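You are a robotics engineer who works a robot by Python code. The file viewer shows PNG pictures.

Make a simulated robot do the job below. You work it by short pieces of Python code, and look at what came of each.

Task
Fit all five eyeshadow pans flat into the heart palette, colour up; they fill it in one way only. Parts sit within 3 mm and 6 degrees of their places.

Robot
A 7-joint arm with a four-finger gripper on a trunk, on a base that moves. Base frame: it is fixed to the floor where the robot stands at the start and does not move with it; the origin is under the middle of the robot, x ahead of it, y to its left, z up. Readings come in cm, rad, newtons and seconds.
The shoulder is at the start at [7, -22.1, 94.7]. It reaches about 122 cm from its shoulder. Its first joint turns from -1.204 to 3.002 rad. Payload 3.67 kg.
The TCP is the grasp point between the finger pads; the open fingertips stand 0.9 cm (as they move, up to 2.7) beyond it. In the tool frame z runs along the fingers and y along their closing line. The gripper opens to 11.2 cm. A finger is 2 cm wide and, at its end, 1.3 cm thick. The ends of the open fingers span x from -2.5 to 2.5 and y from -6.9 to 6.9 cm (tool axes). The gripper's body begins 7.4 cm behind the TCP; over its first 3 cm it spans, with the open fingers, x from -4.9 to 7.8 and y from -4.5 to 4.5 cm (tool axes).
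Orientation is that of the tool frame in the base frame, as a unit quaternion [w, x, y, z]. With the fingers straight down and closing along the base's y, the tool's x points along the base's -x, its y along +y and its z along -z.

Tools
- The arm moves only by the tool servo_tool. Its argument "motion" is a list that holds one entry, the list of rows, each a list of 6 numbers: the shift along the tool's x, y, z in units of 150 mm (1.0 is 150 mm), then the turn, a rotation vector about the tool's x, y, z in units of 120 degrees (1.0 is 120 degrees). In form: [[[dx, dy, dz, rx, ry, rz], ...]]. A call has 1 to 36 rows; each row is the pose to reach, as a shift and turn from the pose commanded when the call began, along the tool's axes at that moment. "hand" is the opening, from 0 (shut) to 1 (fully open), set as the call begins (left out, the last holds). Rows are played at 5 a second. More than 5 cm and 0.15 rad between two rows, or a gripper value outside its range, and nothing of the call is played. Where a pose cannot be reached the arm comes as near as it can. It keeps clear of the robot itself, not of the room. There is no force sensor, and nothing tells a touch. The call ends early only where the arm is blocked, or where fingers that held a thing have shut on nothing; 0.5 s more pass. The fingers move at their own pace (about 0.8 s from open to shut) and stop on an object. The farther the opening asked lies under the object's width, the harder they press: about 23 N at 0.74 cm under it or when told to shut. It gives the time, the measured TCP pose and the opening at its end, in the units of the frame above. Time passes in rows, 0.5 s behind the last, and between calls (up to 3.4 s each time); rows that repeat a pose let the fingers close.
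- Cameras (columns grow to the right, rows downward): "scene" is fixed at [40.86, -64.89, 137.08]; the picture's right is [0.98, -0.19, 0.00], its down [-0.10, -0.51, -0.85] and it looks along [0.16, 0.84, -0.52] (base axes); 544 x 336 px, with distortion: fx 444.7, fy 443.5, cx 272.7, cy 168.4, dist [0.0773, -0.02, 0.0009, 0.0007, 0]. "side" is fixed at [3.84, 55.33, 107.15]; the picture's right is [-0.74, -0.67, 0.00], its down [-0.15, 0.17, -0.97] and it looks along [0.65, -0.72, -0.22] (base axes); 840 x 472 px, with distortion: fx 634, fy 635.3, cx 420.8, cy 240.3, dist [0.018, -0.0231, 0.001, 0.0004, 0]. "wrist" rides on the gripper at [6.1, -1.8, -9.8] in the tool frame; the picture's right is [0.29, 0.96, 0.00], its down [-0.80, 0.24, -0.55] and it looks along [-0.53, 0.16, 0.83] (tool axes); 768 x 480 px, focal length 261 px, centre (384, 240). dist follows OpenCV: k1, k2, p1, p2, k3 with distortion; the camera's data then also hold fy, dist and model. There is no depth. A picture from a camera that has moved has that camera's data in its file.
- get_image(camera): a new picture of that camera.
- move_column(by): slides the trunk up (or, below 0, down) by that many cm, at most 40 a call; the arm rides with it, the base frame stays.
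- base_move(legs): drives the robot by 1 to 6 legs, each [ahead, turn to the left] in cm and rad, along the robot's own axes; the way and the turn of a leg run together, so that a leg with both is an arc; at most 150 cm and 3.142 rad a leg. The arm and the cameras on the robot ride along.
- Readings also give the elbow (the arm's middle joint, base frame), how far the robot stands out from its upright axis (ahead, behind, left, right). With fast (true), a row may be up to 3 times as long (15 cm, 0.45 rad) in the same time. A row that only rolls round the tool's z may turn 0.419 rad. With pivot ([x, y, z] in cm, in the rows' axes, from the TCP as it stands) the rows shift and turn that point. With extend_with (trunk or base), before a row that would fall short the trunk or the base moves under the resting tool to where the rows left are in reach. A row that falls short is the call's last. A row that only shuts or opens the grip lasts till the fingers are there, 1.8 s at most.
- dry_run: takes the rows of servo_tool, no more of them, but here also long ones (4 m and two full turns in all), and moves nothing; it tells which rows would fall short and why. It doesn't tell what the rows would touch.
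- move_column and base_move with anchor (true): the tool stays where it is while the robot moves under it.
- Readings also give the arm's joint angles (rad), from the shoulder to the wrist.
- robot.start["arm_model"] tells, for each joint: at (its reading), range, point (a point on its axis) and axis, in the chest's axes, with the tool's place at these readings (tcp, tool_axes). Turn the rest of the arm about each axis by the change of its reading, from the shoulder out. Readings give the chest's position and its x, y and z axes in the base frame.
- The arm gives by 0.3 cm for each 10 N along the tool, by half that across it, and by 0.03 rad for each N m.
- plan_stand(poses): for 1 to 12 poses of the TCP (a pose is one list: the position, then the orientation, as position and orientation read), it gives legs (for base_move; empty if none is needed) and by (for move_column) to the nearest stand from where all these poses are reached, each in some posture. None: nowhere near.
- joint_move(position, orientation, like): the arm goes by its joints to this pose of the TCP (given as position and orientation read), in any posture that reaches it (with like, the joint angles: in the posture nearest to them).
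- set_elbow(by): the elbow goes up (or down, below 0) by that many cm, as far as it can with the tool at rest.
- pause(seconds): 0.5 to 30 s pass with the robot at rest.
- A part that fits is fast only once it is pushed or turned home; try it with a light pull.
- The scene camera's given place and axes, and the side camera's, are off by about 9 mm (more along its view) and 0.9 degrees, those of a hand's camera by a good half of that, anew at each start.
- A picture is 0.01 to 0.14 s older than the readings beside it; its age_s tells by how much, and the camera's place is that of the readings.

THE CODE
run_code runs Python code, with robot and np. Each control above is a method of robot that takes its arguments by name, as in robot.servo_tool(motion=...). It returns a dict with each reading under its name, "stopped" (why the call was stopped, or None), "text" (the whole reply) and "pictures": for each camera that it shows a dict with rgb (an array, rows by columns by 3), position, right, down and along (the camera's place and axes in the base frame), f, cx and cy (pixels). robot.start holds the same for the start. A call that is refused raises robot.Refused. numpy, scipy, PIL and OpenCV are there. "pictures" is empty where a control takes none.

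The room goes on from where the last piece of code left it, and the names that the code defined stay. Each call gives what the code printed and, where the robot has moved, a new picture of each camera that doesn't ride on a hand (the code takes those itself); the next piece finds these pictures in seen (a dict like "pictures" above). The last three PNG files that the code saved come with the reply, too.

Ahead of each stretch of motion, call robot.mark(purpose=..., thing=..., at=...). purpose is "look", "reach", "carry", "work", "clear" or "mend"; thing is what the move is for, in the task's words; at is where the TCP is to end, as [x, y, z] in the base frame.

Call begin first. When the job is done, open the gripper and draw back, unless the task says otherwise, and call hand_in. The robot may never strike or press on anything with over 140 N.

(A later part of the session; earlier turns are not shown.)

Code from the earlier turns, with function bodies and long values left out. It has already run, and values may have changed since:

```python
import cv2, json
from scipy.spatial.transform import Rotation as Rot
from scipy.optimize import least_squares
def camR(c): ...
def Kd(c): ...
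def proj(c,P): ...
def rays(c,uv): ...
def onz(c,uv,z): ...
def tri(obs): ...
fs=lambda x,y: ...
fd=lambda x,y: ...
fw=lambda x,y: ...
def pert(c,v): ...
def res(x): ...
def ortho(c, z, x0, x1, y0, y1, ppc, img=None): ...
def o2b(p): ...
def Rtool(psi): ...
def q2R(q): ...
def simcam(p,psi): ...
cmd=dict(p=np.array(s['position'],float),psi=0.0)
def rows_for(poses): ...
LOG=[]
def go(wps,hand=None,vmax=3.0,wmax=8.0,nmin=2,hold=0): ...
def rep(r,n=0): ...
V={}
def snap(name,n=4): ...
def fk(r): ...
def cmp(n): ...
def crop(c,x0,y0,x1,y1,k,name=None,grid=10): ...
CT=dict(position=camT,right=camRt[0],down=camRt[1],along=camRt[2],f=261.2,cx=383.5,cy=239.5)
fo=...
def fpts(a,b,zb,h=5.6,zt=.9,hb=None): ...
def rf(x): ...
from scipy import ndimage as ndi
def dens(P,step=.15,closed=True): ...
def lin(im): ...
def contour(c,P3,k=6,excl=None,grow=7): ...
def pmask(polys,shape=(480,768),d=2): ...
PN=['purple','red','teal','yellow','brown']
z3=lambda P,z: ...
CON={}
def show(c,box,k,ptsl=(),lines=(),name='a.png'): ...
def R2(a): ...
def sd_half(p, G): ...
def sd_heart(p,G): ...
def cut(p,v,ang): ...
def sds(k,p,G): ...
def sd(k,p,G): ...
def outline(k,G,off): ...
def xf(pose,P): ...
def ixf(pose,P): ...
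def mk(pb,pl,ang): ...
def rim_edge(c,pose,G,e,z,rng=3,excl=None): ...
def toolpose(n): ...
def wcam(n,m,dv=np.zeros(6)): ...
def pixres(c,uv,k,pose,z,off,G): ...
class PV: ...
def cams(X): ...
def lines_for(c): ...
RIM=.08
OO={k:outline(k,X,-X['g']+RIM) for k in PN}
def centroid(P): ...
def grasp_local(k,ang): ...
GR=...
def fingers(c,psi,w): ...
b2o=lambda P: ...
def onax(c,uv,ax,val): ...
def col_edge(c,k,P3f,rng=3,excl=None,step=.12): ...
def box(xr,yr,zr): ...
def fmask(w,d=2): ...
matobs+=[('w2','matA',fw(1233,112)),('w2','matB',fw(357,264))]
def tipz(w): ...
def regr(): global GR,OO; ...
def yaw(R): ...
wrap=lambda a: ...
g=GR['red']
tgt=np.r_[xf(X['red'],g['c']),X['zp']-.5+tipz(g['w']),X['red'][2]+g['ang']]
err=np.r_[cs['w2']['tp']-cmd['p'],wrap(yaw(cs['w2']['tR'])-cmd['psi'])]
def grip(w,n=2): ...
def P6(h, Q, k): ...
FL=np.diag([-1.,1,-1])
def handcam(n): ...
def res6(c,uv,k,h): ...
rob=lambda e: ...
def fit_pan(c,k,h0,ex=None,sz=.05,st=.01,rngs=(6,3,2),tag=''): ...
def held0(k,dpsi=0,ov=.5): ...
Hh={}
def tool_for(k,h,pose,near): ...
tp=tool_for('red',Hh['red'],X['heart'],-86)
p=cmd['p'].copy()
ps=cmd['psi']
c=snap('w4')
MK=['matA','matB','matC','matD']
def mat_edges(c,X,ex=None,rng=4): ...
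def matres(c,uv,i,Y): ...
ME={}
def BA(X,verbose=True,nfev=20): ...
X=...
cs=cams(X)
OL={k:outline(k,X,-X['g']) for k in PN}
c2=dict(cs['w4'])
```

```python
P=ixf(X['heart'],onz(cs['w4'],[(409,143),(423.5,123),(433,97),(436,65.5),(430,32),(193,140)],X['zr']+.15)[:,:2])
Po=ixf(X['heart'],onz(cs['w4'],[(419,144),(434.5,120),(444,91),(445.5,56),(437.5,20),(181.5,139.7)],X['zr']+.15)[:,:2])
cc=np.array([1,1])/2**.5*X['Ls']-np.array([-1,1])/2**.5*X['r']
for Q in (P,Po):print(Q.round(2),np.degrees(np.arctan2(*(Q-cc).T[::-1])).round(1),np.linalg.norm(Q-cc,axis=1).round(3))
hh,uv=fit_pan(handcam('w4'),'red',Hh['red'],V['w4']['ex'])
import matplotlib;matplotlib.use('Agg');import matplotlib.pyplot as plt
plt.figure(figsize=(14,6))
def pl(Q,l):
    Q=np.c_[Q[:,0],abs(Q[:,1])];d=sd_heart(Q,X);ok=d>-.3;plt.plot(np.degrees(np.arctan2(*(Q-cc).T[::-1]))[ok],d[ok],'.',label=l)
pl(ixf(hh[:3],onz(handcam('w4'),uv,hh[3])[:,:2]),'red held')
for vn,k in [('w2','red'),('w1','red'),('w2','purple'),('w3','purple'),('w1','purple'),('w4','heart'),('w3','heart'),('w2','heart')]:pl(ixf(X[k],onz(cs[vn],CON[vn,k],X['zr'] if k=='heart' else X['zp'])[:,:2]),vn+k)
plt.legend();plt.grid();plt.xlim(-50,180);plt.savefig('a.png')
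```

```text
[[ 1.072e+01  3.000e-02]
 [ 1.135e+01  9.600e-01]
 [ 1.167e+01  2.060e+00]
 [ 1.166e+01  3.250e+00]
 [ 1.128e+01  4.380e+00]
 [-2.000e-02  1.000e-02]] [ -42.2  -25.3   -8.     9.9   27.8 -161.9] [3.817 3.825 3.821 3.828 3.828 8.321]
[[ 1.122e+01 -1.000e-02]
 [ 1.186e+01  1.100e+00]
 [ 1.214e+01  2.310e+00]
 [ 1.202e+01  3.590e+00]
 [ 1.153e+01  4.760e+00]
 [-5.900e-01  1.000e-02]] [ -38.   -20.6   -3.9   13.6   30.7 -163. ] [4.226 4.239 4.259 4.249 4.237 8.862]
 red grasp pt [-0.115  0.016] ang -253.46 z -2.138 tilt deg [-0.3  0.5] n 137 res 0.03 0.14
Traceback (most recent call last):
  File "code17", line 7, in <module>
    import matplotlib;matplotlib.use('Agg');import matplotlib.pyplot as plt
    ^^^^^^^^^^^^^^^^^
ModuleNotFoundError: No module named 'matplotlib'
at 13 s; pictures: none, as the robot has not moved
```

```python
def halfpoly(G):
    al=np.radians(G['al']);d=np.array([np.cos(al),np.sin(al)]);n=np.array([-np.sin(al),np.cos(al)]);c=d*G['Ls']-n*G['r']
    th=np.linspace(np.pi/2+al,-np.arcsin(c[1]/G['r']),11)
    return np.vstack([[0,0],c+G['r']*np.c_[np.cos(th),np.sin(th)]])
def sd_half(p,G):
    P=halfpoly(G);E=np.diff(P,axis=0);N=np.c_[-E[:,1],E[:,0]];N/=np.linalg.norm(N,axis=1)[:,None]
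    return (p@N.T-(P[:-1]*N).sum(1)).max(1)
def heart_profiles(c,pose,off,z,rng,ex,step=.2):
    P=dens(HO[off] if off in HO else HO.setdefault(off,outline('heart',X,off)),step);eps=1e-3
    N=np.c_[sd_heart(P+[eps,0],X)-sd_heart(P-[eps,0],X),sd_heart(P+[0,eps],X)-sd_heart(P-[0,eps],X)];N/=np.linalg.norm(N,axis=1)[:,None]
    ok=np.abs(P[:,1])>.3;P=P[ok];N=N[ok];T=np.c_[-N[:,1],N[:,0]]
    f=lambda Q:proj(c,z3(xf(pose,Q),z));u=f(P);t=f(P+.01*T)-u;t/=np.linalg.norm(t,axis=1)[:,None]
    n=np.c_[-t[:,1],t[:,0]];n*=np.sign(((f(P+.01*N)-u)*n).sum(1))[:,None]
    ss=np.arange(-rng,rng+.01,.1);Z=u[:,None]+n[:,None]*ss[None,:,None]
    ok=(Z.min((1,2))>1)&(Z[...,0].max(1)<766)&(Z[...,1].max(1)<478);Zi=np.clip(Z.round().astype(int),0,[767,479])
    ok&=~ex[Zi[...,1],Zi[...,0]].any(1)
    face=((ixf(pose,c['position'][:2])-P)*N).sum(1)
    return Z[ok],face[ok]
HO={}
def outer_edge(c,pose,ex,rng=3):
    Z,face=heart_profiles(c,pose,round(X['eo'],3),X['zt'],rng,ex);I=c['rgb'].astype(float);o=[]
    for z,fc in zip(Z,face):
        if -1<fc<4:continue
        A=I[...,0]-I[...,2] if fc<0 else I[...,0]
        pr=ndi.map_coordinates(A,[z[:,1],z[:,0]],order=1);g=ndi.gaussian_filter1d(pr,5,order=1,mode='nearest');j=g.argmin()
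        if 2<j<len(g)-3 and g[j]<-.5:o.append(z[j])
    return np.array(o).reshape(-1,2)
def heartres(c,uv,pose,Y):
    a=pixres(c,uv,'heart',pose,Y['zr'],Y['e'],Y);b=pixres(c,uv,'heart',pose,Y['zt'],Y['e']+Y['ch'],Y)
    return np.where(abs(a)<abs(b),a,b)
OE={}
def BA(X,verbose=True,nfev=20):
    pv=PV(X)
    def r(xx,parts=False):
        Y=pv(xx);cs=cams(Y);o=[];pp={}
        for (vn,k),uv in CON.items():
            if len(uv)==0: continue
            if k=='heart' and vn not in('s','d','w0','w1'): e=heartres(cs[vn],uv,Y[k],Y)
            else:
                z,off=(Y['zr']+Y['h'+vn][0],Y['e']+Y['h'+vn][1]) if k=='heart' else (Y['zp'],-Y['g'])
                e=pixres(cs[vn],uv,k,Y[k],z,off,Y)
            pp[vn,k]=e;o.append(rob(e)*(.5 if vn in('s','d') else 1))
        for vn,uv in OE.items():
            if len(uv):e=pixres(cs[vn],uv,'heart',Y['heart'],Y['zt'],Y['eo'],Y);pp[vn,'out']=e;o.append(rob(e))
        for vn,d in ME.items():
            for i,uv in d.items(): e=matres(cs[vn],uv,i,Y);pp[vn,str(i)]=e;o.append(rob(e))
        if parts:return pp
        for vn,k,uv in matobs:o.append((proj(cs[vn],np.r_[Y[k],Y['zm']])[0]-uv)/1.)
        o.append((proj(pert(CT,Y['m']),fpts(*Y['fg'][:3],hb=Y['fg'][3]))-fo).ravel()/.7)
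        o+=[Y['m'][:3]/.35,Y['m'][3:]/.006]
        for a in 'sd':o+=[Y[a][:3]/.6,Y[a][3:]/.01]
        for a in ('s','d','w0','w1'):o+=[Y['h'+a]/.08]
        for n in V:
            if n in Y:o+=[Y[n][:3]/.06,Y[n][3:]/.002]
        o+=[[(Y['g']-.15)/.1,Y['e']/.2,(Y['zr']-Y['zp']-.2)/.3,(Y['ch']-.13)/.05,(Y['zt']-Y['zr']-Y['ch'])/.03]]
        return np.concatenate(o)
    so=least_squares(r,pv.x0,x_scale='jac',max_nfev=nfev)
    Y=pv(so.x);sg=pv(np.sqrt(np.abs(np.diag(np.linalg.pinv(so.jac.T@so.jac)))))
    if verbose:
        for k in Y:print(k,np.round(Y[k],4 if np.size(Y[k])==6 else 3),'+-',np.round(sg[k],3))
        print({a+':'+b:(round(float(np.median(e)),2),round(float(np.median(np.abs(e))),2)) for (a,b),e in r(so.x,True).items()})
    return Y
np.set_printoptions(suppress=True,linewidth=160)
X.update(ch=.12,zt=X['zr']+.13,eo=.48)
def panmask(n,k,h,d=3):
    c=handcam(n);P=P6(h,OO[k],k);return pmask([cv2.convexHull(proj(c,np.vstack([P,P-[0,0,1]])).astype(np.float32))[:,0]],d=d)
for it in range(2):
    cs=cams(X);HO={}
    for vn in('w1','w2','w3','w4'):
        ex=ndi.binary_dilation(V[vn]['ex'],iterations=3)
        if vn=='w4':ex|=panmask('w4','red',hh)
        OE[vn]=outer_edge(cs[vn],X['heart'],ex,rng=2 if vn=='w1' else 3)
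        if vn=='w4':CON[vn,'heart']=rim_edge(cs[vn],X['heart'],X,X['e']+.05,X['zr']+.05,rng=4,excl=ex)
    X=BA(X,verbose=it==1)
cs=cams(X);OL={k:outline(k,X,-X['g']) for k in PN};OL['heart']=outline('heart',X,X['e']);HO={}
def hlines(c,pose): return [proj(c,z3(xf(pose,outline('heart',X,o)),z)) for o,z in [(X['e'],X['zr']),(X['e']+X['ch'],X['zt']),(X['eo'],X['zt'])]]+[(proj(c,z3(xf(pose,OL['heart']),X['zt']-.7)),(0,255,255))]
c2=dict(cs['w4']);c2['rgb']=np.clip(c2['rgb']*1.5,0,255).astype(np.uint8)
show(c2,(175,0,455,225),5,[CON['w4','heart'],OE['w4']],hlines(c2,X['heart']))
```

```text
al 45.097 +- 0.082
Ls 7.422 +- 0.028
r 3.75 +- 0.021
vP 2.89 +- 0.031
aP 27.707 +- 0.129
vQ 8.435 +- 0.045
aQ 105.897 +- 0.485
vM 3.604 +- 0.039
aM 67.856 +- 0.444
purple [59.581 -7.562 91.849] +- [0.034 0.04  0.129]
teal [  63.146   29.342 -135.329] +- [0.074 0.086 0.271]
red [  74.36    -3.157 -170.065] +- [0.055 0.081 0.465]
brown [ 72.256  -2.907 159.33 ] +- [0.04  0.038 0.244]
yellow [  55.927   19.807 -140.035] +- [0.069 0.089 0.581]
heart [54.433  7.911 19.969] +- [0.047 0.042 0.121]
g 0.131 +- 0.009
e -0.05 +- 0.021
zp 76.814 +- 0.048
zr 76.899 +- 0.049
zm 75.713 +- 0.051
m [ 0.1159  0.0115  0.0025  0.0021  0.0049 -0.0035] +- [0.019 0.02  0.024 0.001 0.001 0.001]
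s [-0.5198  0.2652 -0.0414  0.0025 -0.009  -0.0062] +- [0.35  0.252 0.413 0.004 0.004 0.003]
d [ 0.0763 -0.2501  0.0569  0.0005 -0.0027 -0.0039] +- [0.235 0.197 0.21  0.002 0.002 0.002]
w0 [-0.0441  0.0522 -0.0466 -0.0003  0.0004  0.0006] +- [0.047 0.047 0.049 0.001 0.001 0.001]
w1 [-0.0451  0.0075  0.016  -0.0009  0.0008 -0.0005] +- [0.031 0.03  0.03  0.001 0.001 0.001]
fg [ 2.475  0.512 -3.507  5.772] +- [0.014 0.014 0.026 0.021]
matA [ 55.219 -10.865] +- [0.041 0.044]
matB [75.791 -3.342] +- [0.042 0.046]
matC [63.57  30.337] +- [0.064 0.098]
matD [42.982 22.772] +- [0.075 0.104]
w2 [ 0.0874 -0.0271  0.0016  0.0008 -0.0002 -0.0003] +- [0.029 0.03  0.03  0.001 0.001 0.001]
hs [-0.015 -0.041] +- [0.051 0.037]
hd [ 0.059 -0.005] +- [0.031 0.03 ]
hw0 [-0.033 -0.046] +- [0.023 0.011]
hw1 [-0.077 -0.015] +- [0.021 0.011]
w3 [ 0.0532 -0.1191  0.0334  0.0001  0.0001  0.    ] +- [0.03  0.03  0.031 0.001 0.001 0.001]
w4 [-0.0469  0.0868 -0.0046 -0.0004  0.0014  0.0012] +- [0.035 0.048 0.033 0.002 0.001 0.001]
ch 0.11 +- 0.008
zt 77.003 +- 0.048
eo 0.473 +- 0.02
{'s:purple': (0.03, 0.08), 's:red': (-0.05, 0.15), 's:teal': (0.19, 0.3), 's:yellow': (-0.07, 0.13), 's:brown': (-0.06, 0.15), 'd:purple': (0.07, 0.2), 'd:red': (0.02, 0.09), 'd:teal': (-0.14, 0.15), 'd:yellow': (-0.04, 0.06), 'd:brown': (0.15, 0.16), 'w0:purple': (0.1, 0.14), 'w0:red': (0.04, 0.13), 'w0:teal': (0.13, 0.14), 'w0:yellow': (0.01, 0.05), 'w0:brown': (0.09, 0.3), 'w1:purple': (0.04, 0.1), 'w1:red': (-0.05, 0.08), 'w1:teal': (0.12, 0.12), 'w1:yellow': (-0.38, 0.4), 'w1:brown': (-0.08, 0.1), 's:heart': (-0.05, 0.13), 'd:heart': (-0.05, 0.19), 'w0:heart': (-0.03, 0.09), 'w1:heart': (0.02, 0.14), 'w2:purple': (0.01, 0.05), 'w2:red': (-0.0, 0.08), 'w2:brown': (-0.01, 0.12), 'w2:heart': (-0.08, 0.09), 'w3:purple':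 (0.0, 0.06), 'w3:brown': (-0.04, 0.08), 'w3:heart': (-0.06, 0.12), 'w4:purple': (-0.08, 0.1), 'w4:brown': (0.38, 0.38), 'w4:heart': (0.04, 0.09), 'w1:out': (0.12, 0.22), 'w2:out': (-0.1, 0.16), 'w3:out': (-0.0, 0.08), 'w4:out': (-0.04, 0.14), 'w0:1': (-0.01, 0.1), 'w0:2': (-0.14, 0.14), 'w0:3': (0.29, 0.29), 'w1:1': (0.11, 0.11), 'w1:2': (0.18, 0.18), 'w1:3': (0.07, 0.1), 'w2:1': (0.02, 0.06), 'w2:3': (-0.1, 0.11), 'w3:1': (0.04, 0.05), 'w3:3': (-0.08, 0.16), 'w4:0': (0.34, 0.34), 'w4:1': (-0.01, 0.07), 'w4:3': (-0.07, 0.08)}
at 13 s; pictures: a.png
```

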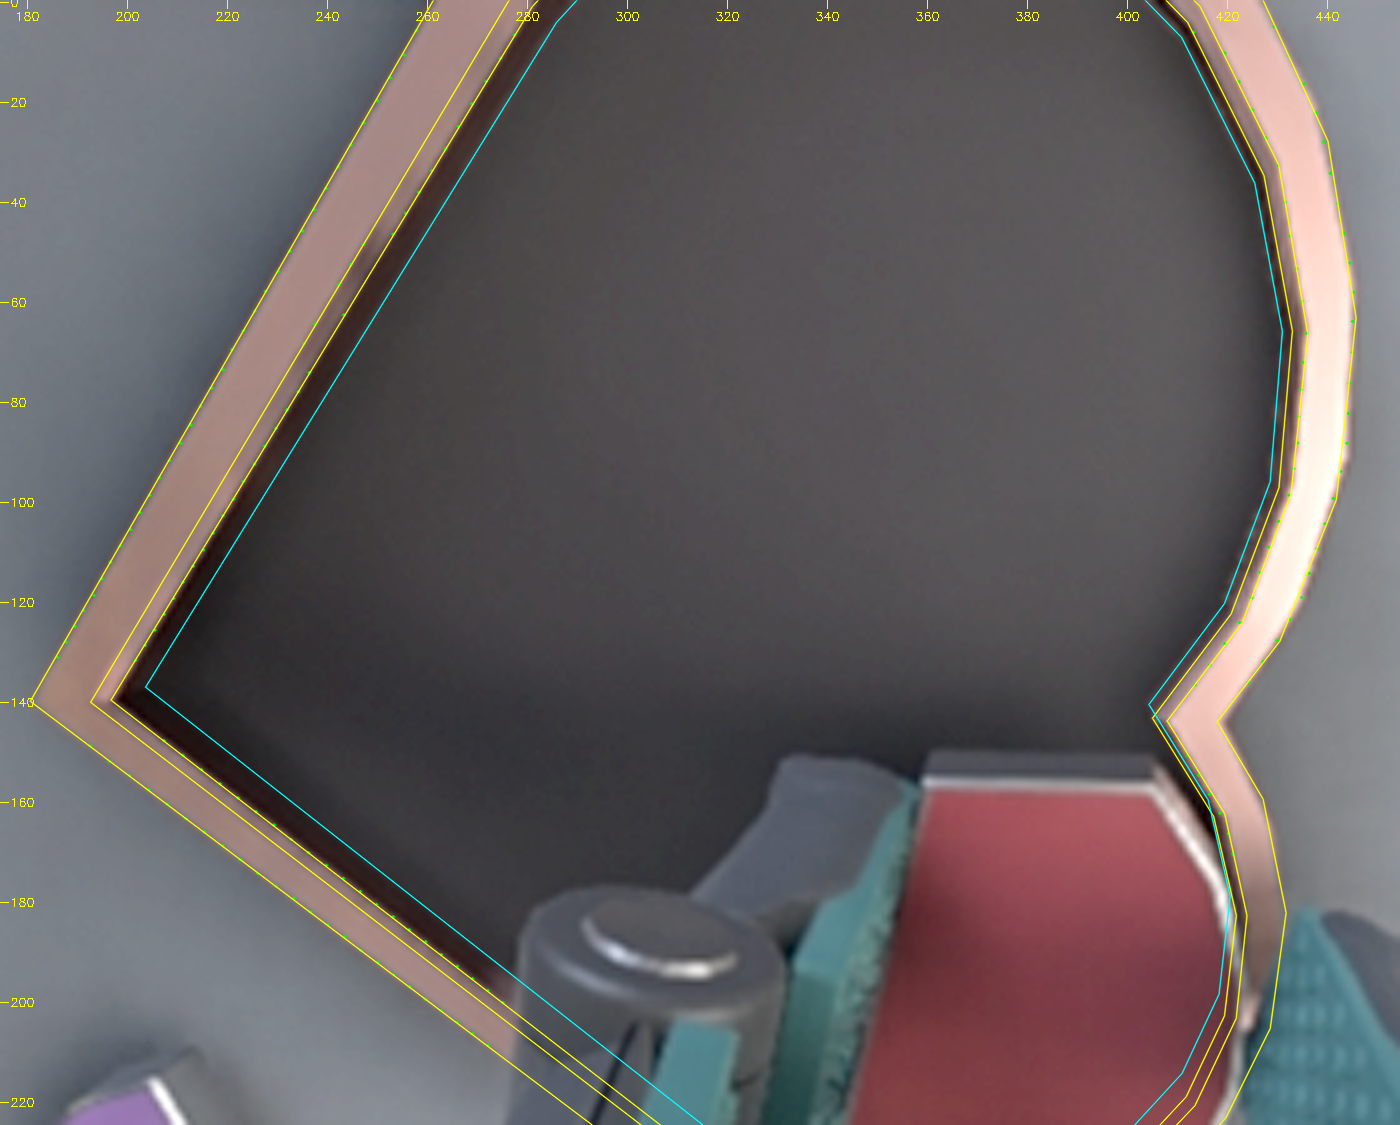

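```python
RIM=.09;regr()
HP=X['heart'].copy();REST={k:X[k].copy() for k in PN if k!='red'};PLACED={}
def localize(n,held=None,h=None,sh=(.1,.1,.5),useinner=True):
    global HP
    w=V[n]['r']['grip_width'];V[n]['ex']=fmask(w,d=1);ex=ndi.binary_dilation(V[n]['ex'],iterations=3)
    if held: ex|=panmask(n,held,h)
    V[n]['exh']=ex
    q=np.r_[np.zeros(6),HP]
    for it,rng in enumerate((5,3,3)):
        c=wcam(n,X['m'],q[:6]);exh=ex.copy()
        for k,hp in PLACED.items():
            P=P6(hp,OO[k],k);exh|=pmask([cv2.convexHull(proj(c,np.vstack([P,P-[0,0,.45]])).astype(np.float32))[:,0]],d=2)
        me=mat_edges(c,X,ex,rng=rng+1);oe=outer_edge(c,q[6:],exh,rng=rng)
        ie=rim_edge(c,q[6:],X,X['e']+.05,X['zr']+.05,rng=4,excl=exh) if useinner and it>0 else np.zeros((0,2))
        pe={k:col_edge(c,k,lambda Q:z3(xf(p,Q),X['zp']),rng=rng,excl=ex) for k,p in REST.items() if ((z3(xf(p,OL[k]),X['zp'])-c['position'])@c['along']).min()>2}
        def r(q,parts=False):
            c=wcam(n,X['m'],q[:6]);o={}
            for i,uv in me.items():o[str(i)]=matres(c,uv,i,X)
            if len(oe):o['out']=pixres(c,oe,'heart',q[6:],X['zt'],X['eo'],X)
            if len(ie):o['in']=heartres(c,ie,q[6:],X)
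            for k,uv in pe.items():
                if len(uv):o[k]=pixres(c,uv,k,REST[k],X['zp'],-X['g'],X)
            if parts:return o
            return np.concatenate([rob(e/(4 if it==0 else 1)) for e in o.values()]+[q[:3]/.08,q[3:6]/.002,(q[6:]-HP)/sh])
        q=least_squares(r,q,x_scale='jac').x
    c=wcam(n,X['m'],q[:6]);V[n]['cam']=c;V[n]['hp']=q[6:].copy();V[n]['pts']=[oe,ie]
    V[n]['err']=np.r_[c['tp']-V[n]['cmd'][:3],wrap(yaw(c['tR'])-V[n]['cmd'][3])]
    print(n,'tcp',c['tp'].round(3),'err',V[n]['err'].round(3),'dv',q[:6].round(3),'heart moved',(q[6:]-X['heart']).round(3),{k:(len(e),round(float(np.median(abs(e))),2)) for k,e in r(q,True).items()})
    return c
def held_world(n,k,h):
    c=V[n]['cam'];Q=np.array([GR[k]['c'],GR[k]['c']+[1,0],GR[k]['c']+[0,1]]);P=c['tp']+P6(h,Q,k)@FL@c['tR'].T
    a=np.degrees(np.arctan2(*(P[1]-P[0])[1::-1]));nn=np.cross(P[1]-P[0],P[2]-P[0])
    return np.r_[P[0,:2]-R2(a)@Q[0],a,P[0,2],-nn[:2]/nn[2]]
def relh(k,hw,hp):
    c0=centroid(OO[k]);return np.r_[ixf(hp,xf(hw[:3],c0))-c0,wrap(hw[2]-hp[2])]
def cmd_for(n,k,h,off,z):
    """command that puts the held pan at offset off (a,b,deg; about its centroid) from its place, TCP at true height z"""
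    hw=held_world(n,k,h);hp=V[n]['hp'];c0=centroid(OO[k]);c=V[n]['cam'];da=wrap(hp[2]+off[2]-hw[2])
    t=xf(hp,c0+off[:2])+R2(da)@(c['tp'][:2]-xf(hw[:3],c0))
    return V[n]['cmd']+np.r_[t-c['tp'][:2],z-c['tp'][2],da]
def look(n,k,box=(175,0,595,300),zoom=3,new=True,**kw):
    if new:snap(n)
    V[n]['ex']=fmask(V[n]['r']['grip_width'],d=1);pl=[]
    if k:Hh[k],uv=fit_pan(handcam(n),k,Hh[k],V[n]['ex'],rngs=(4,2),tag='held');pl=[uv]
    c=localize(n,k,Hh.get(k),**kw);L=hlines(c,V[n]['hp'])[:3:2]
    if k:
        hw=held_world(n,k,Hh[k]);print('HELD rel. to its place',relh(k,hw,V[n]['hp']).round(3),'top z',hw[3].round(3),'tilt',np.degrees(hw[4:]).round(1));L.append(proj(c,P6(hw,OO[k],k)))
    c2=dict(c);c2['rgb']=np.clip(c2['rgb']*1.3,0,255).astype(np.uint8);show(c2,box,zoom,V[n]['pts']+pl,L)
look('w4','red',new=False)
nr=np.array([-np.sin(np.radians(X['aQ'])),-np.cos(np.radians(X['aQ']))]);print(nr)
a=cmd_for('w4','red',Hh['red'],np.r_[nr*.15,0],80.25);b=cmd_for('w4','red',Hh['red'],np.r_[nr*.13,0],79.85);c_=cmd_for('w4','red',Hh['red'],np.r_[nr*.03,0],79.78);print(a,b,c_)
go([a,b,c_],vmax=.4)
look('w5','red')
crop(V['w5']['side'],250,280,390,390,9,'b.png')
```

```text
held red grasp pt [-0.18 -0.01] ang -253.59 z -2.132 tilt deg [-0.3  0.5] n 146 res 0.05 0.12
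w4 tcp [64.485  8.003 80.785] err [-0.012 -0.169 -0.015  0.061] dv [-0.037  0.087 -0.01  -0.001  0.002  0.001] heart moved [ 0.008  0.005 -0.03 ] {'0': (15, 0.29), '1': (21, 0.09), '3': (40, 0.1), 'out': (84, 0.2), 'in': (86, 0.1), 'purple': (115, 0.09), 'brown': (21, 0.4)}
HELD rel. to its place [-0.102 -0.114  0.265] top z 78.653 tilt [0.2 0.4]
[-0.96175583  0.27390824]
[ 64.40523812   8.30238917  80.26510765 -86.52885192] [ 64.42518836   8.30379908  79.86510765 -86.52885192] [ 64.52493957   8.31084866  79.79510765 -86.52885192]
rows 5 stopped None t 13.7 pos [64.35, 8.12, 80.07] err [-0.17 -0.19  0.27] rot err [-0.16 -0.    0.18] grip 3.88 q [2.601, -0.211, 0.454, 1.869, -0.103, -0.703, 2.082]
[array([62.23, 14.24, 89.62]), array([62.23, 14.24, 89.62]), array([62.23, 14.24, 89.62]), array([62.23, 14.24, 89.62])] 2.3441279658564813
held red grasp pt [-0.185 -0.012] ang -253.55 z -2.122 tilt deg [-0.3  0.5] n 131 res 0.02 0.14
w5 tcp [64.384  8.276 79.86 ] err [-0.141 -0.035  0.065  0.154] dv [-0.091  0.063 -0.035  0.     0.002  0.001] heart moved [0.007 0.009 0.033] {'0': (7, 0.61), '1': (20, 0.06), '3': (39, 0.1), 'out': (87, 0.16), 'in': (84, 0.09), 'purple': (107, 0.06), 'brown': (22, 0.17)}
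HELD rel. to its place [-0.1    0.158  0.08 ] top z 77.737 tilt [0.4 0.2]
at 14 s; pictures: scene, side, w5.png, a.png, b.png
```

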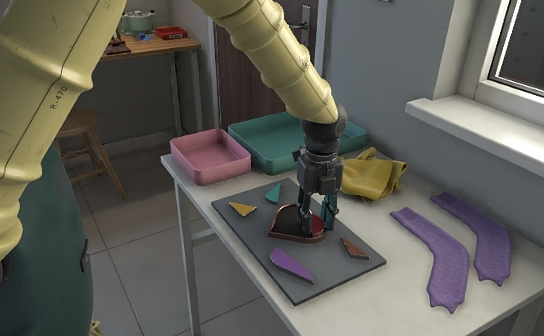

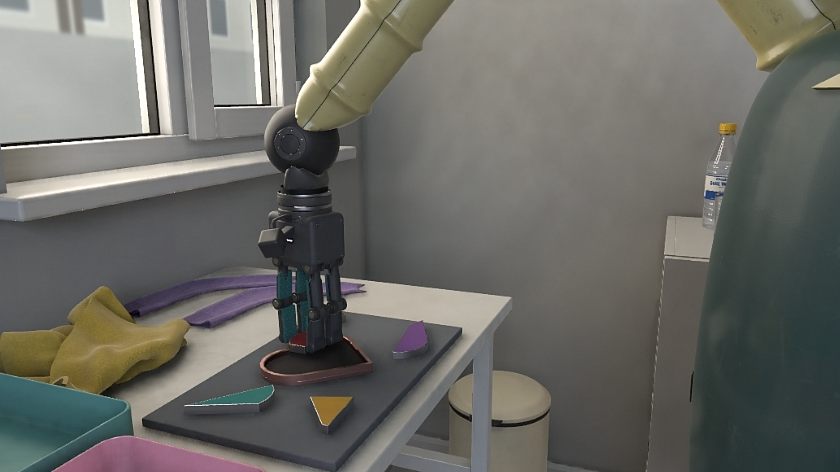

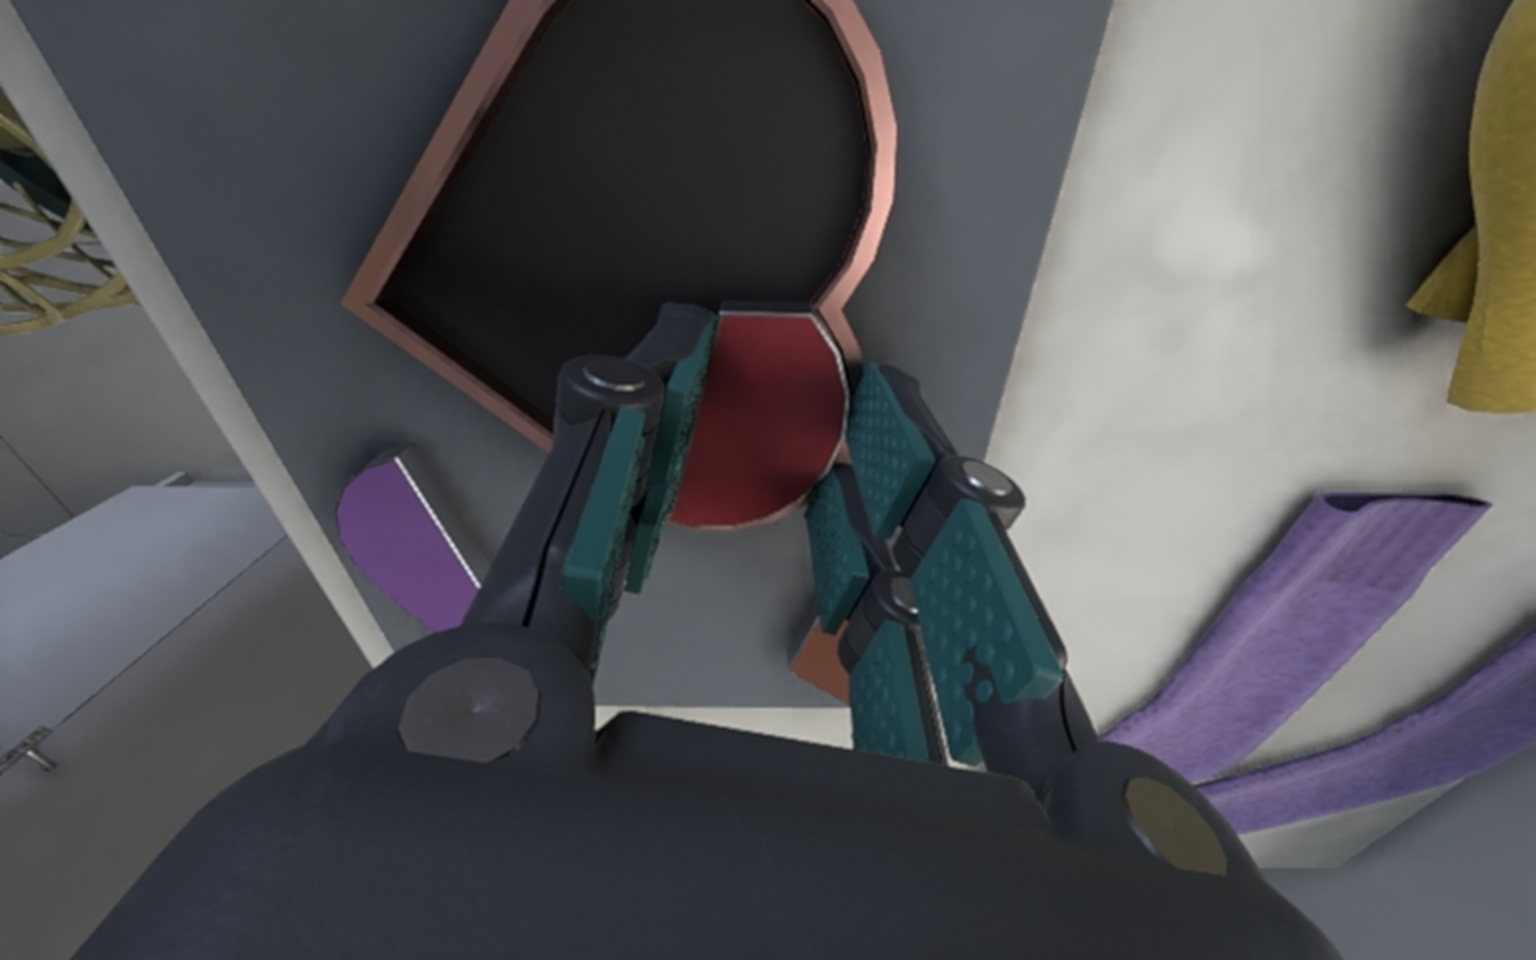

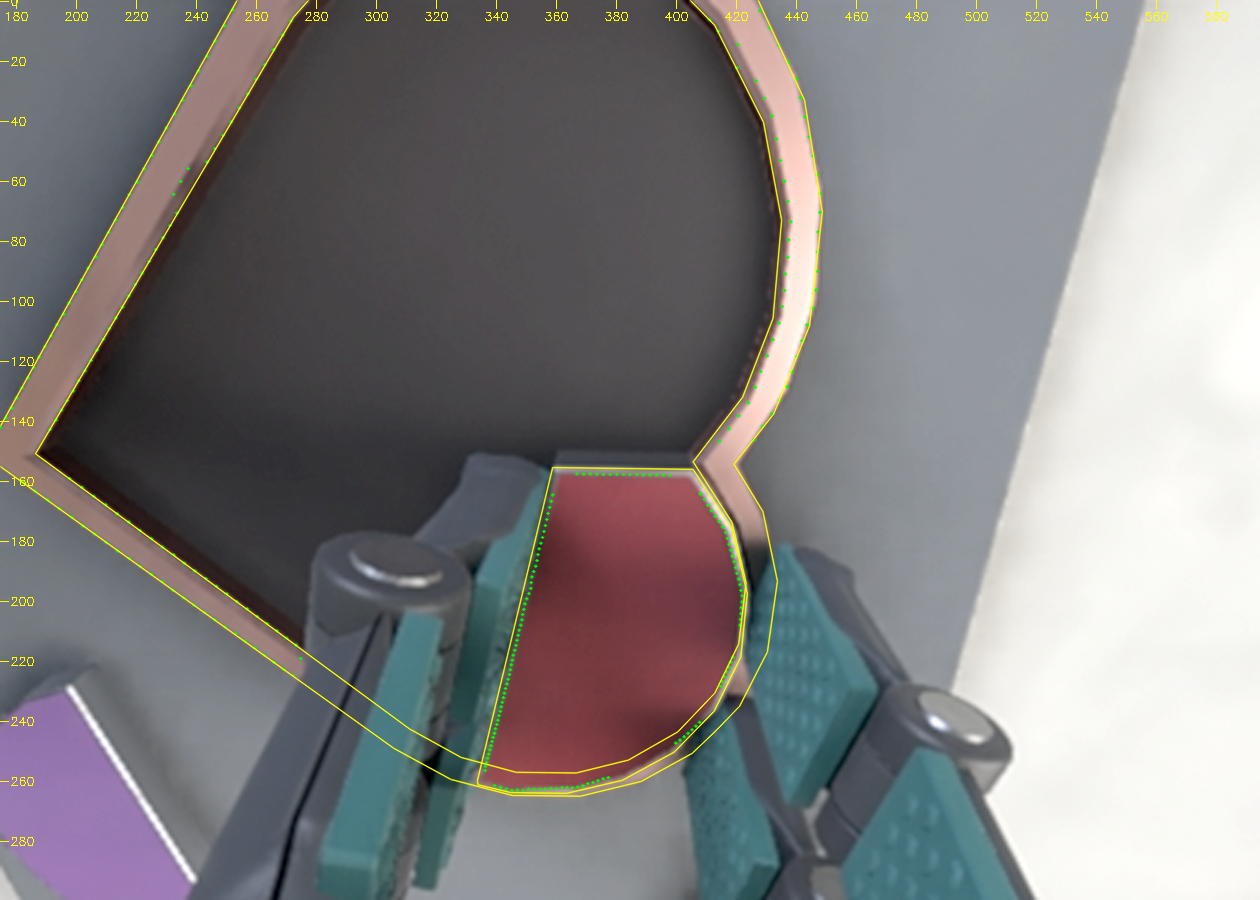

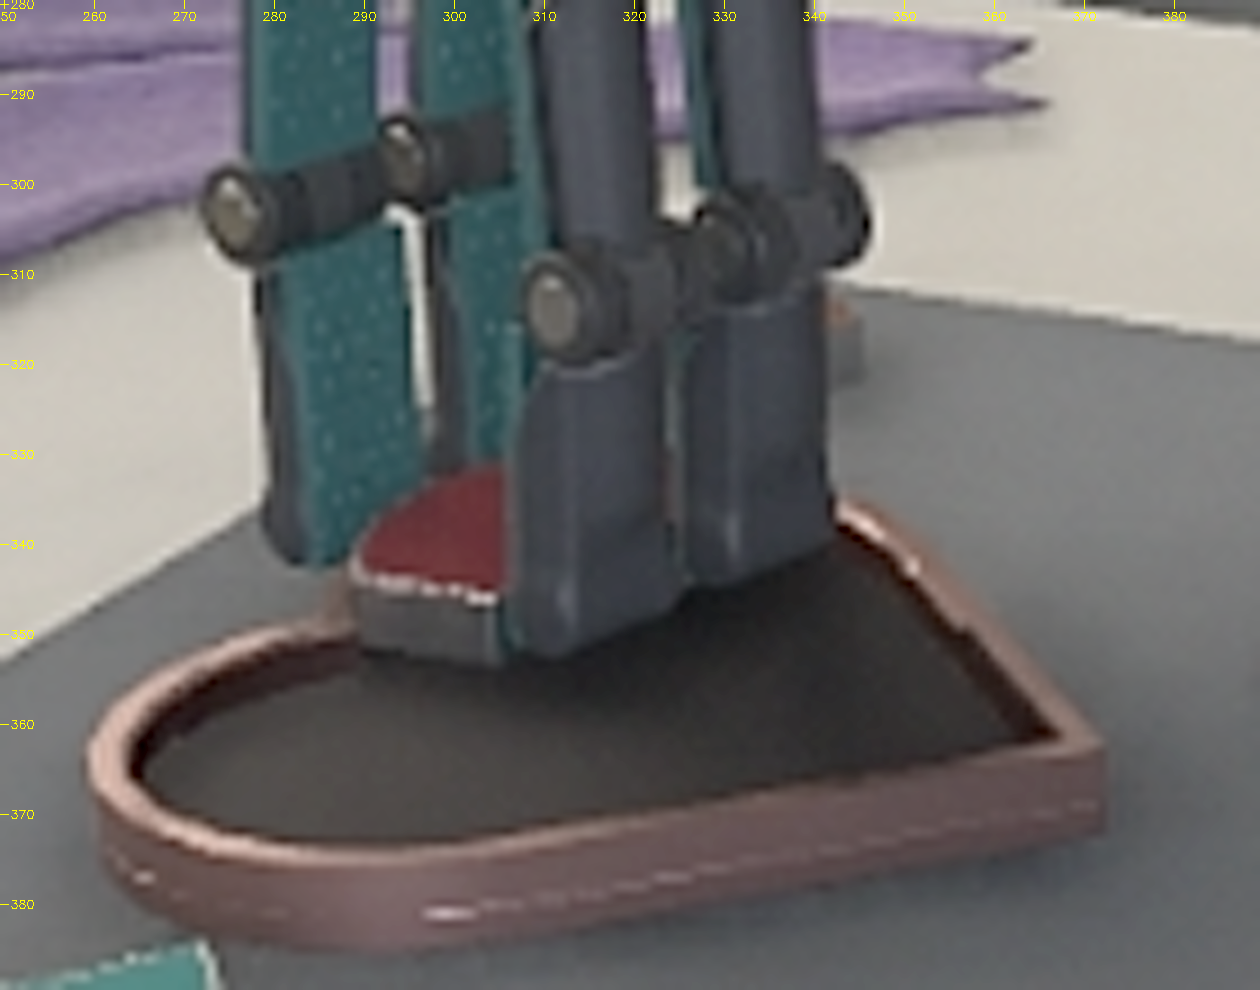

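```python
t=cmd_for('w5','red',Hh['red'],np.r_[.06,-.06,0],79.76);print(t-V['w5']['cmd'])
go([t],vmax=.4)
look('w6','red')
```

```text
[ 0.22537552 -0.15004105 -0.09974577 -0.07973957]
rows 3 stopped None t 14.4 pos [64.61, 8.07, 79.84] err [-0.14 -0.09  0.14] rot err [-0.    0.16  0.34] grip 3.88 q [2.597, -0.208, 0.452, 1.866, -0.103, -0.705, 2.075]
[array([62.33, 14.05, 89.62]), array([62.33, 14.06, 89.62]), array([62.33, 14.06, 89.62]), array([62.33, 14.06, 89.62])] 2.764989330150463
held red grasp pt [-0.185 -0.013] ang -253.64 z -2.111 tilt deg [-0.3  0.8] n 145 res 0.03 0.14
w6 tcp [64.593  8.175 79.848] err [-0.157  0.014  0.153  0.294] dv [ 0.023  0.096 -0.017 -0.001  0.002  0.002] heart moved [0.071 0.004 0.147] {'0': (7, 0.6), '1': (20, 0.1), '3': (39, 0.1), 'out': (84, 0.2), 'in': (83, 0.12), 'purple': (112, 0.07), 'brown': (26, 0.33)}
HELD rel. to its place [-0.005  0.007 -0.071] top z 77.737 tilt [0.7 0.4]
at 14 s; pictures: scene, side, w6.png, a.png
```

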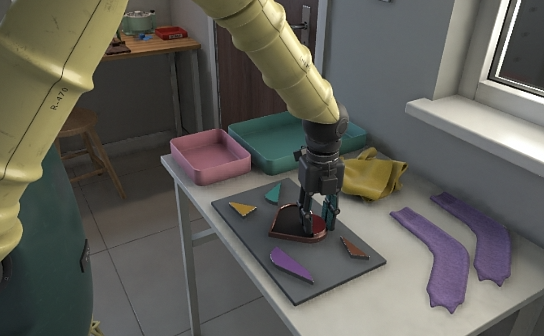

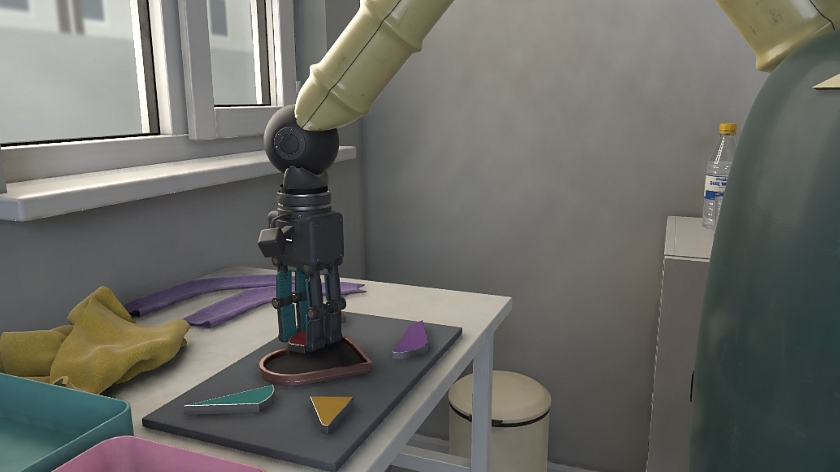

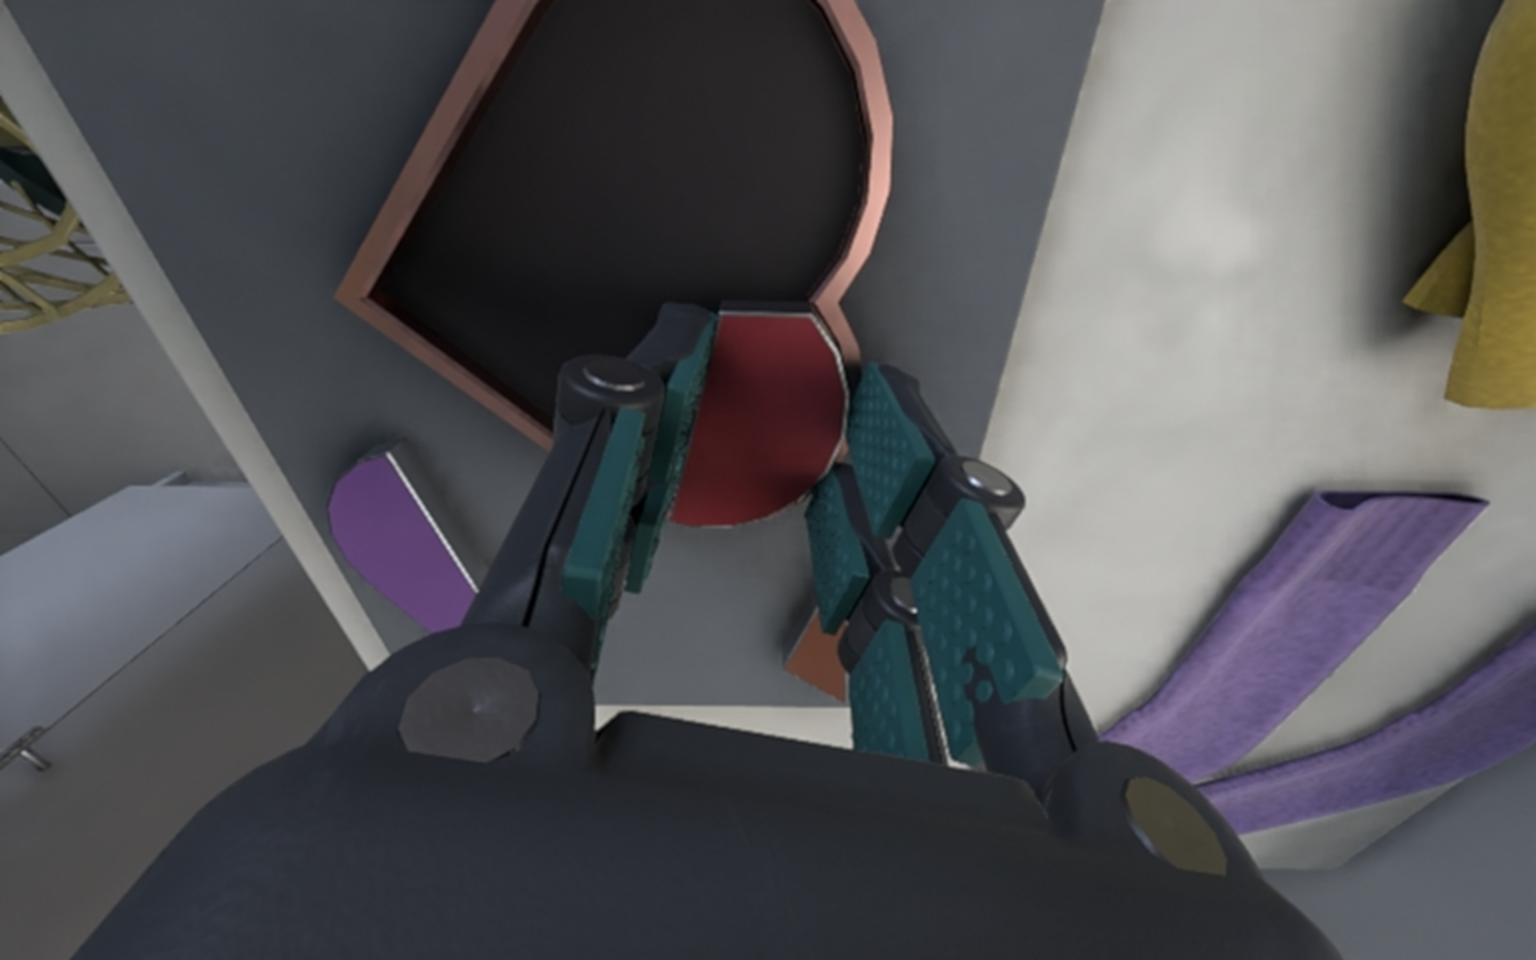

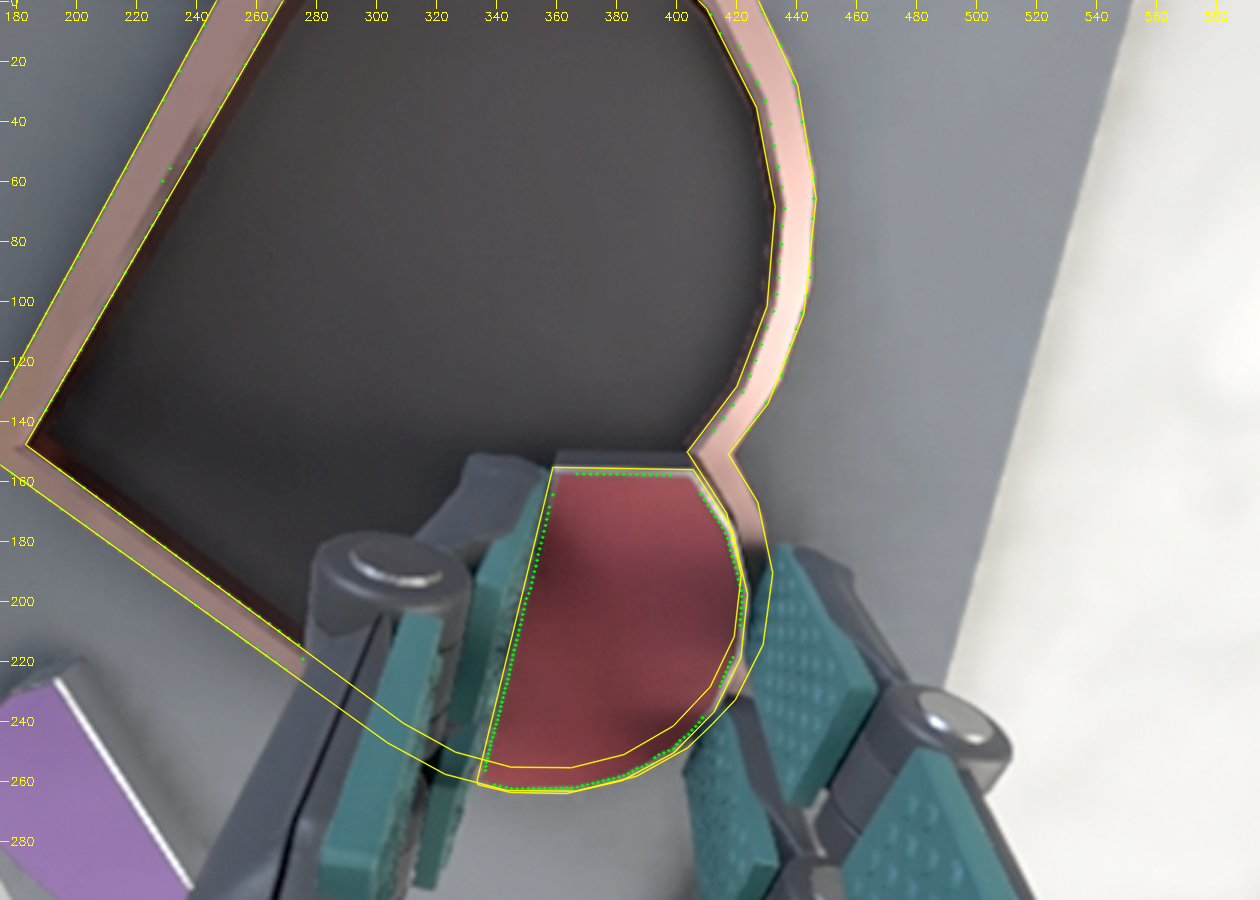

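```python
HP=V['w6']['hp'].copy()
def release(w,dz=(0,.35,1.1,2.0)):
    p=np.r_[cmd['p'],cmd['psi']];poses=[p+[0,0,d,0] for d in dz]
    r=robot.servo_tool(motion=[[[float(a) for a in row] for row in rows_for(poses)]],hand=float(w/11.2))
    cmd['p']=poses[-1][:3].copy();LOG.append((poses[-1],r));rep(r,len(dz))
def fit_placed(n,ks=None,**kw):
    c=V[n]['cam']
    for k in ks or list(PLACED):
        h,uv=fit_pan(c,k,PLACED[k],V[n]['exh'],rngs=(4,2),**kw)
        if len(uv)>=25: PLACED[k]=h
        print('   ',k,'rel',relh(k,h,V[n]['hp']).round(3))
robot.mark(purpose='clear',thing='red eyeshadow pan',at=[float(a) for a in cmd['p']+[0,0,2]])
release(4.5)
PLACED['red']=np.r_[HP,77.33,0,0]
look('w7',None);fit_placed('w7',sz=.3,st=.05)
g=GR['brown'];tb=np.r_[xf(REST['brown'],g['c']),X['zp']-.45+tipz(g['w']),wrap(REST['brown'][2]+g['ang']+180)];print(tb,g)
robot.mark(purpose='reach',thing='brown eyeshadow pan',at=[float(a) for a in tb[:3]])
go([(tb[0]-.4,tb[1]+.7,82,tb[3]),(tb[0],tb[1]+.05,80.5,tb[3])],hand=3.3/11.2,vmax=2.5)
look('w8',None)
```

```text
rows 4 stopped None t 16.1 pos [64.85, 8.18, 81.82] err [0.1  0.02 0.12] rot err [0.   0.   0.17] grip 4.53 q [2.618, -0.201, 0.456, 1.854, -0.098, -0.738, 2.07]
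[array([62.77, 14.18, 91.49]), array([62.77, 14.18, 91.49]), array([62.77, 14.18, 91.49]), array([62.77, 14.18, 91.49])] 4.699973777488426
w7 tcp [64.885  8.217 81.661] err [ 0.135  0.056 -0.034  0.294] dv [-0.133  0.017 -0.076 -0.001  0.002  0.002] heart moved [0.093 0.006 0.226] {'0': (17, 0.39), '1': (19, 0.19), '3': (42, 0.19), 'out': (102, 0.17), 'in': (82, 0.08), 'purple': (118, 0.09), 'brown': (51, 0.25)}
 red grasp pt [64.559  8.353] ang 19.54 z 77.243 tilt deg [0.8 0.4] n 85 res 0.0 0.08
    red rel [-0.041 -0.001 -0.651]
[ 69.95470519  -0.89728116  79.04224233 -65.7668339 ] {'c': array([ 2.8627381 , -1.06741528]), 'w': np.float64(2.4666037560780363), 'pen': np.float64(0.31), 'sg': 1, 'ang': np.float64(-45.09651577160347), 'com': array([ 0.90001643, -0.4062973 ]), 'flat': (np.float64(-2.6779723518824072), np.float64(5.053650063769687))}
rows 7 stopped None t 18.0 pos [69.95, -1.03, 80.45] err [-0.   -0.18 -0.05] rot err [0.06 0.1  0.01] grip 3.32 q [2.525, -0.023, 0.408, 1.829, -0.314, -0.757, 1.73]
[array([65.81,  3.77, 90.19]), array([65.81,  3.77, 90.19]), array([65.81,  3.77, 90.19]), array([65.81,  3.77, 90.19])] 4.870306170428241
w8 tcp [69.87  -0.902 80.429] err [-0.085 -0.055 -0.071 -0.032] dv [-0.116  0.134  0.007  0.002  0.001  0.   ] heart moved [0.102 0.02  0.152] {'0': (28, 0.4), '1': (18, 0.87), '3': (12, 0.27), 'out': (2, 0.37), 'in': (18, 0.1), 'purple': (100, 0.08), 'brown': (120, 0.18)}
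at 18 s; pictures: scene, side, w7.png, w8.png, a.png
```

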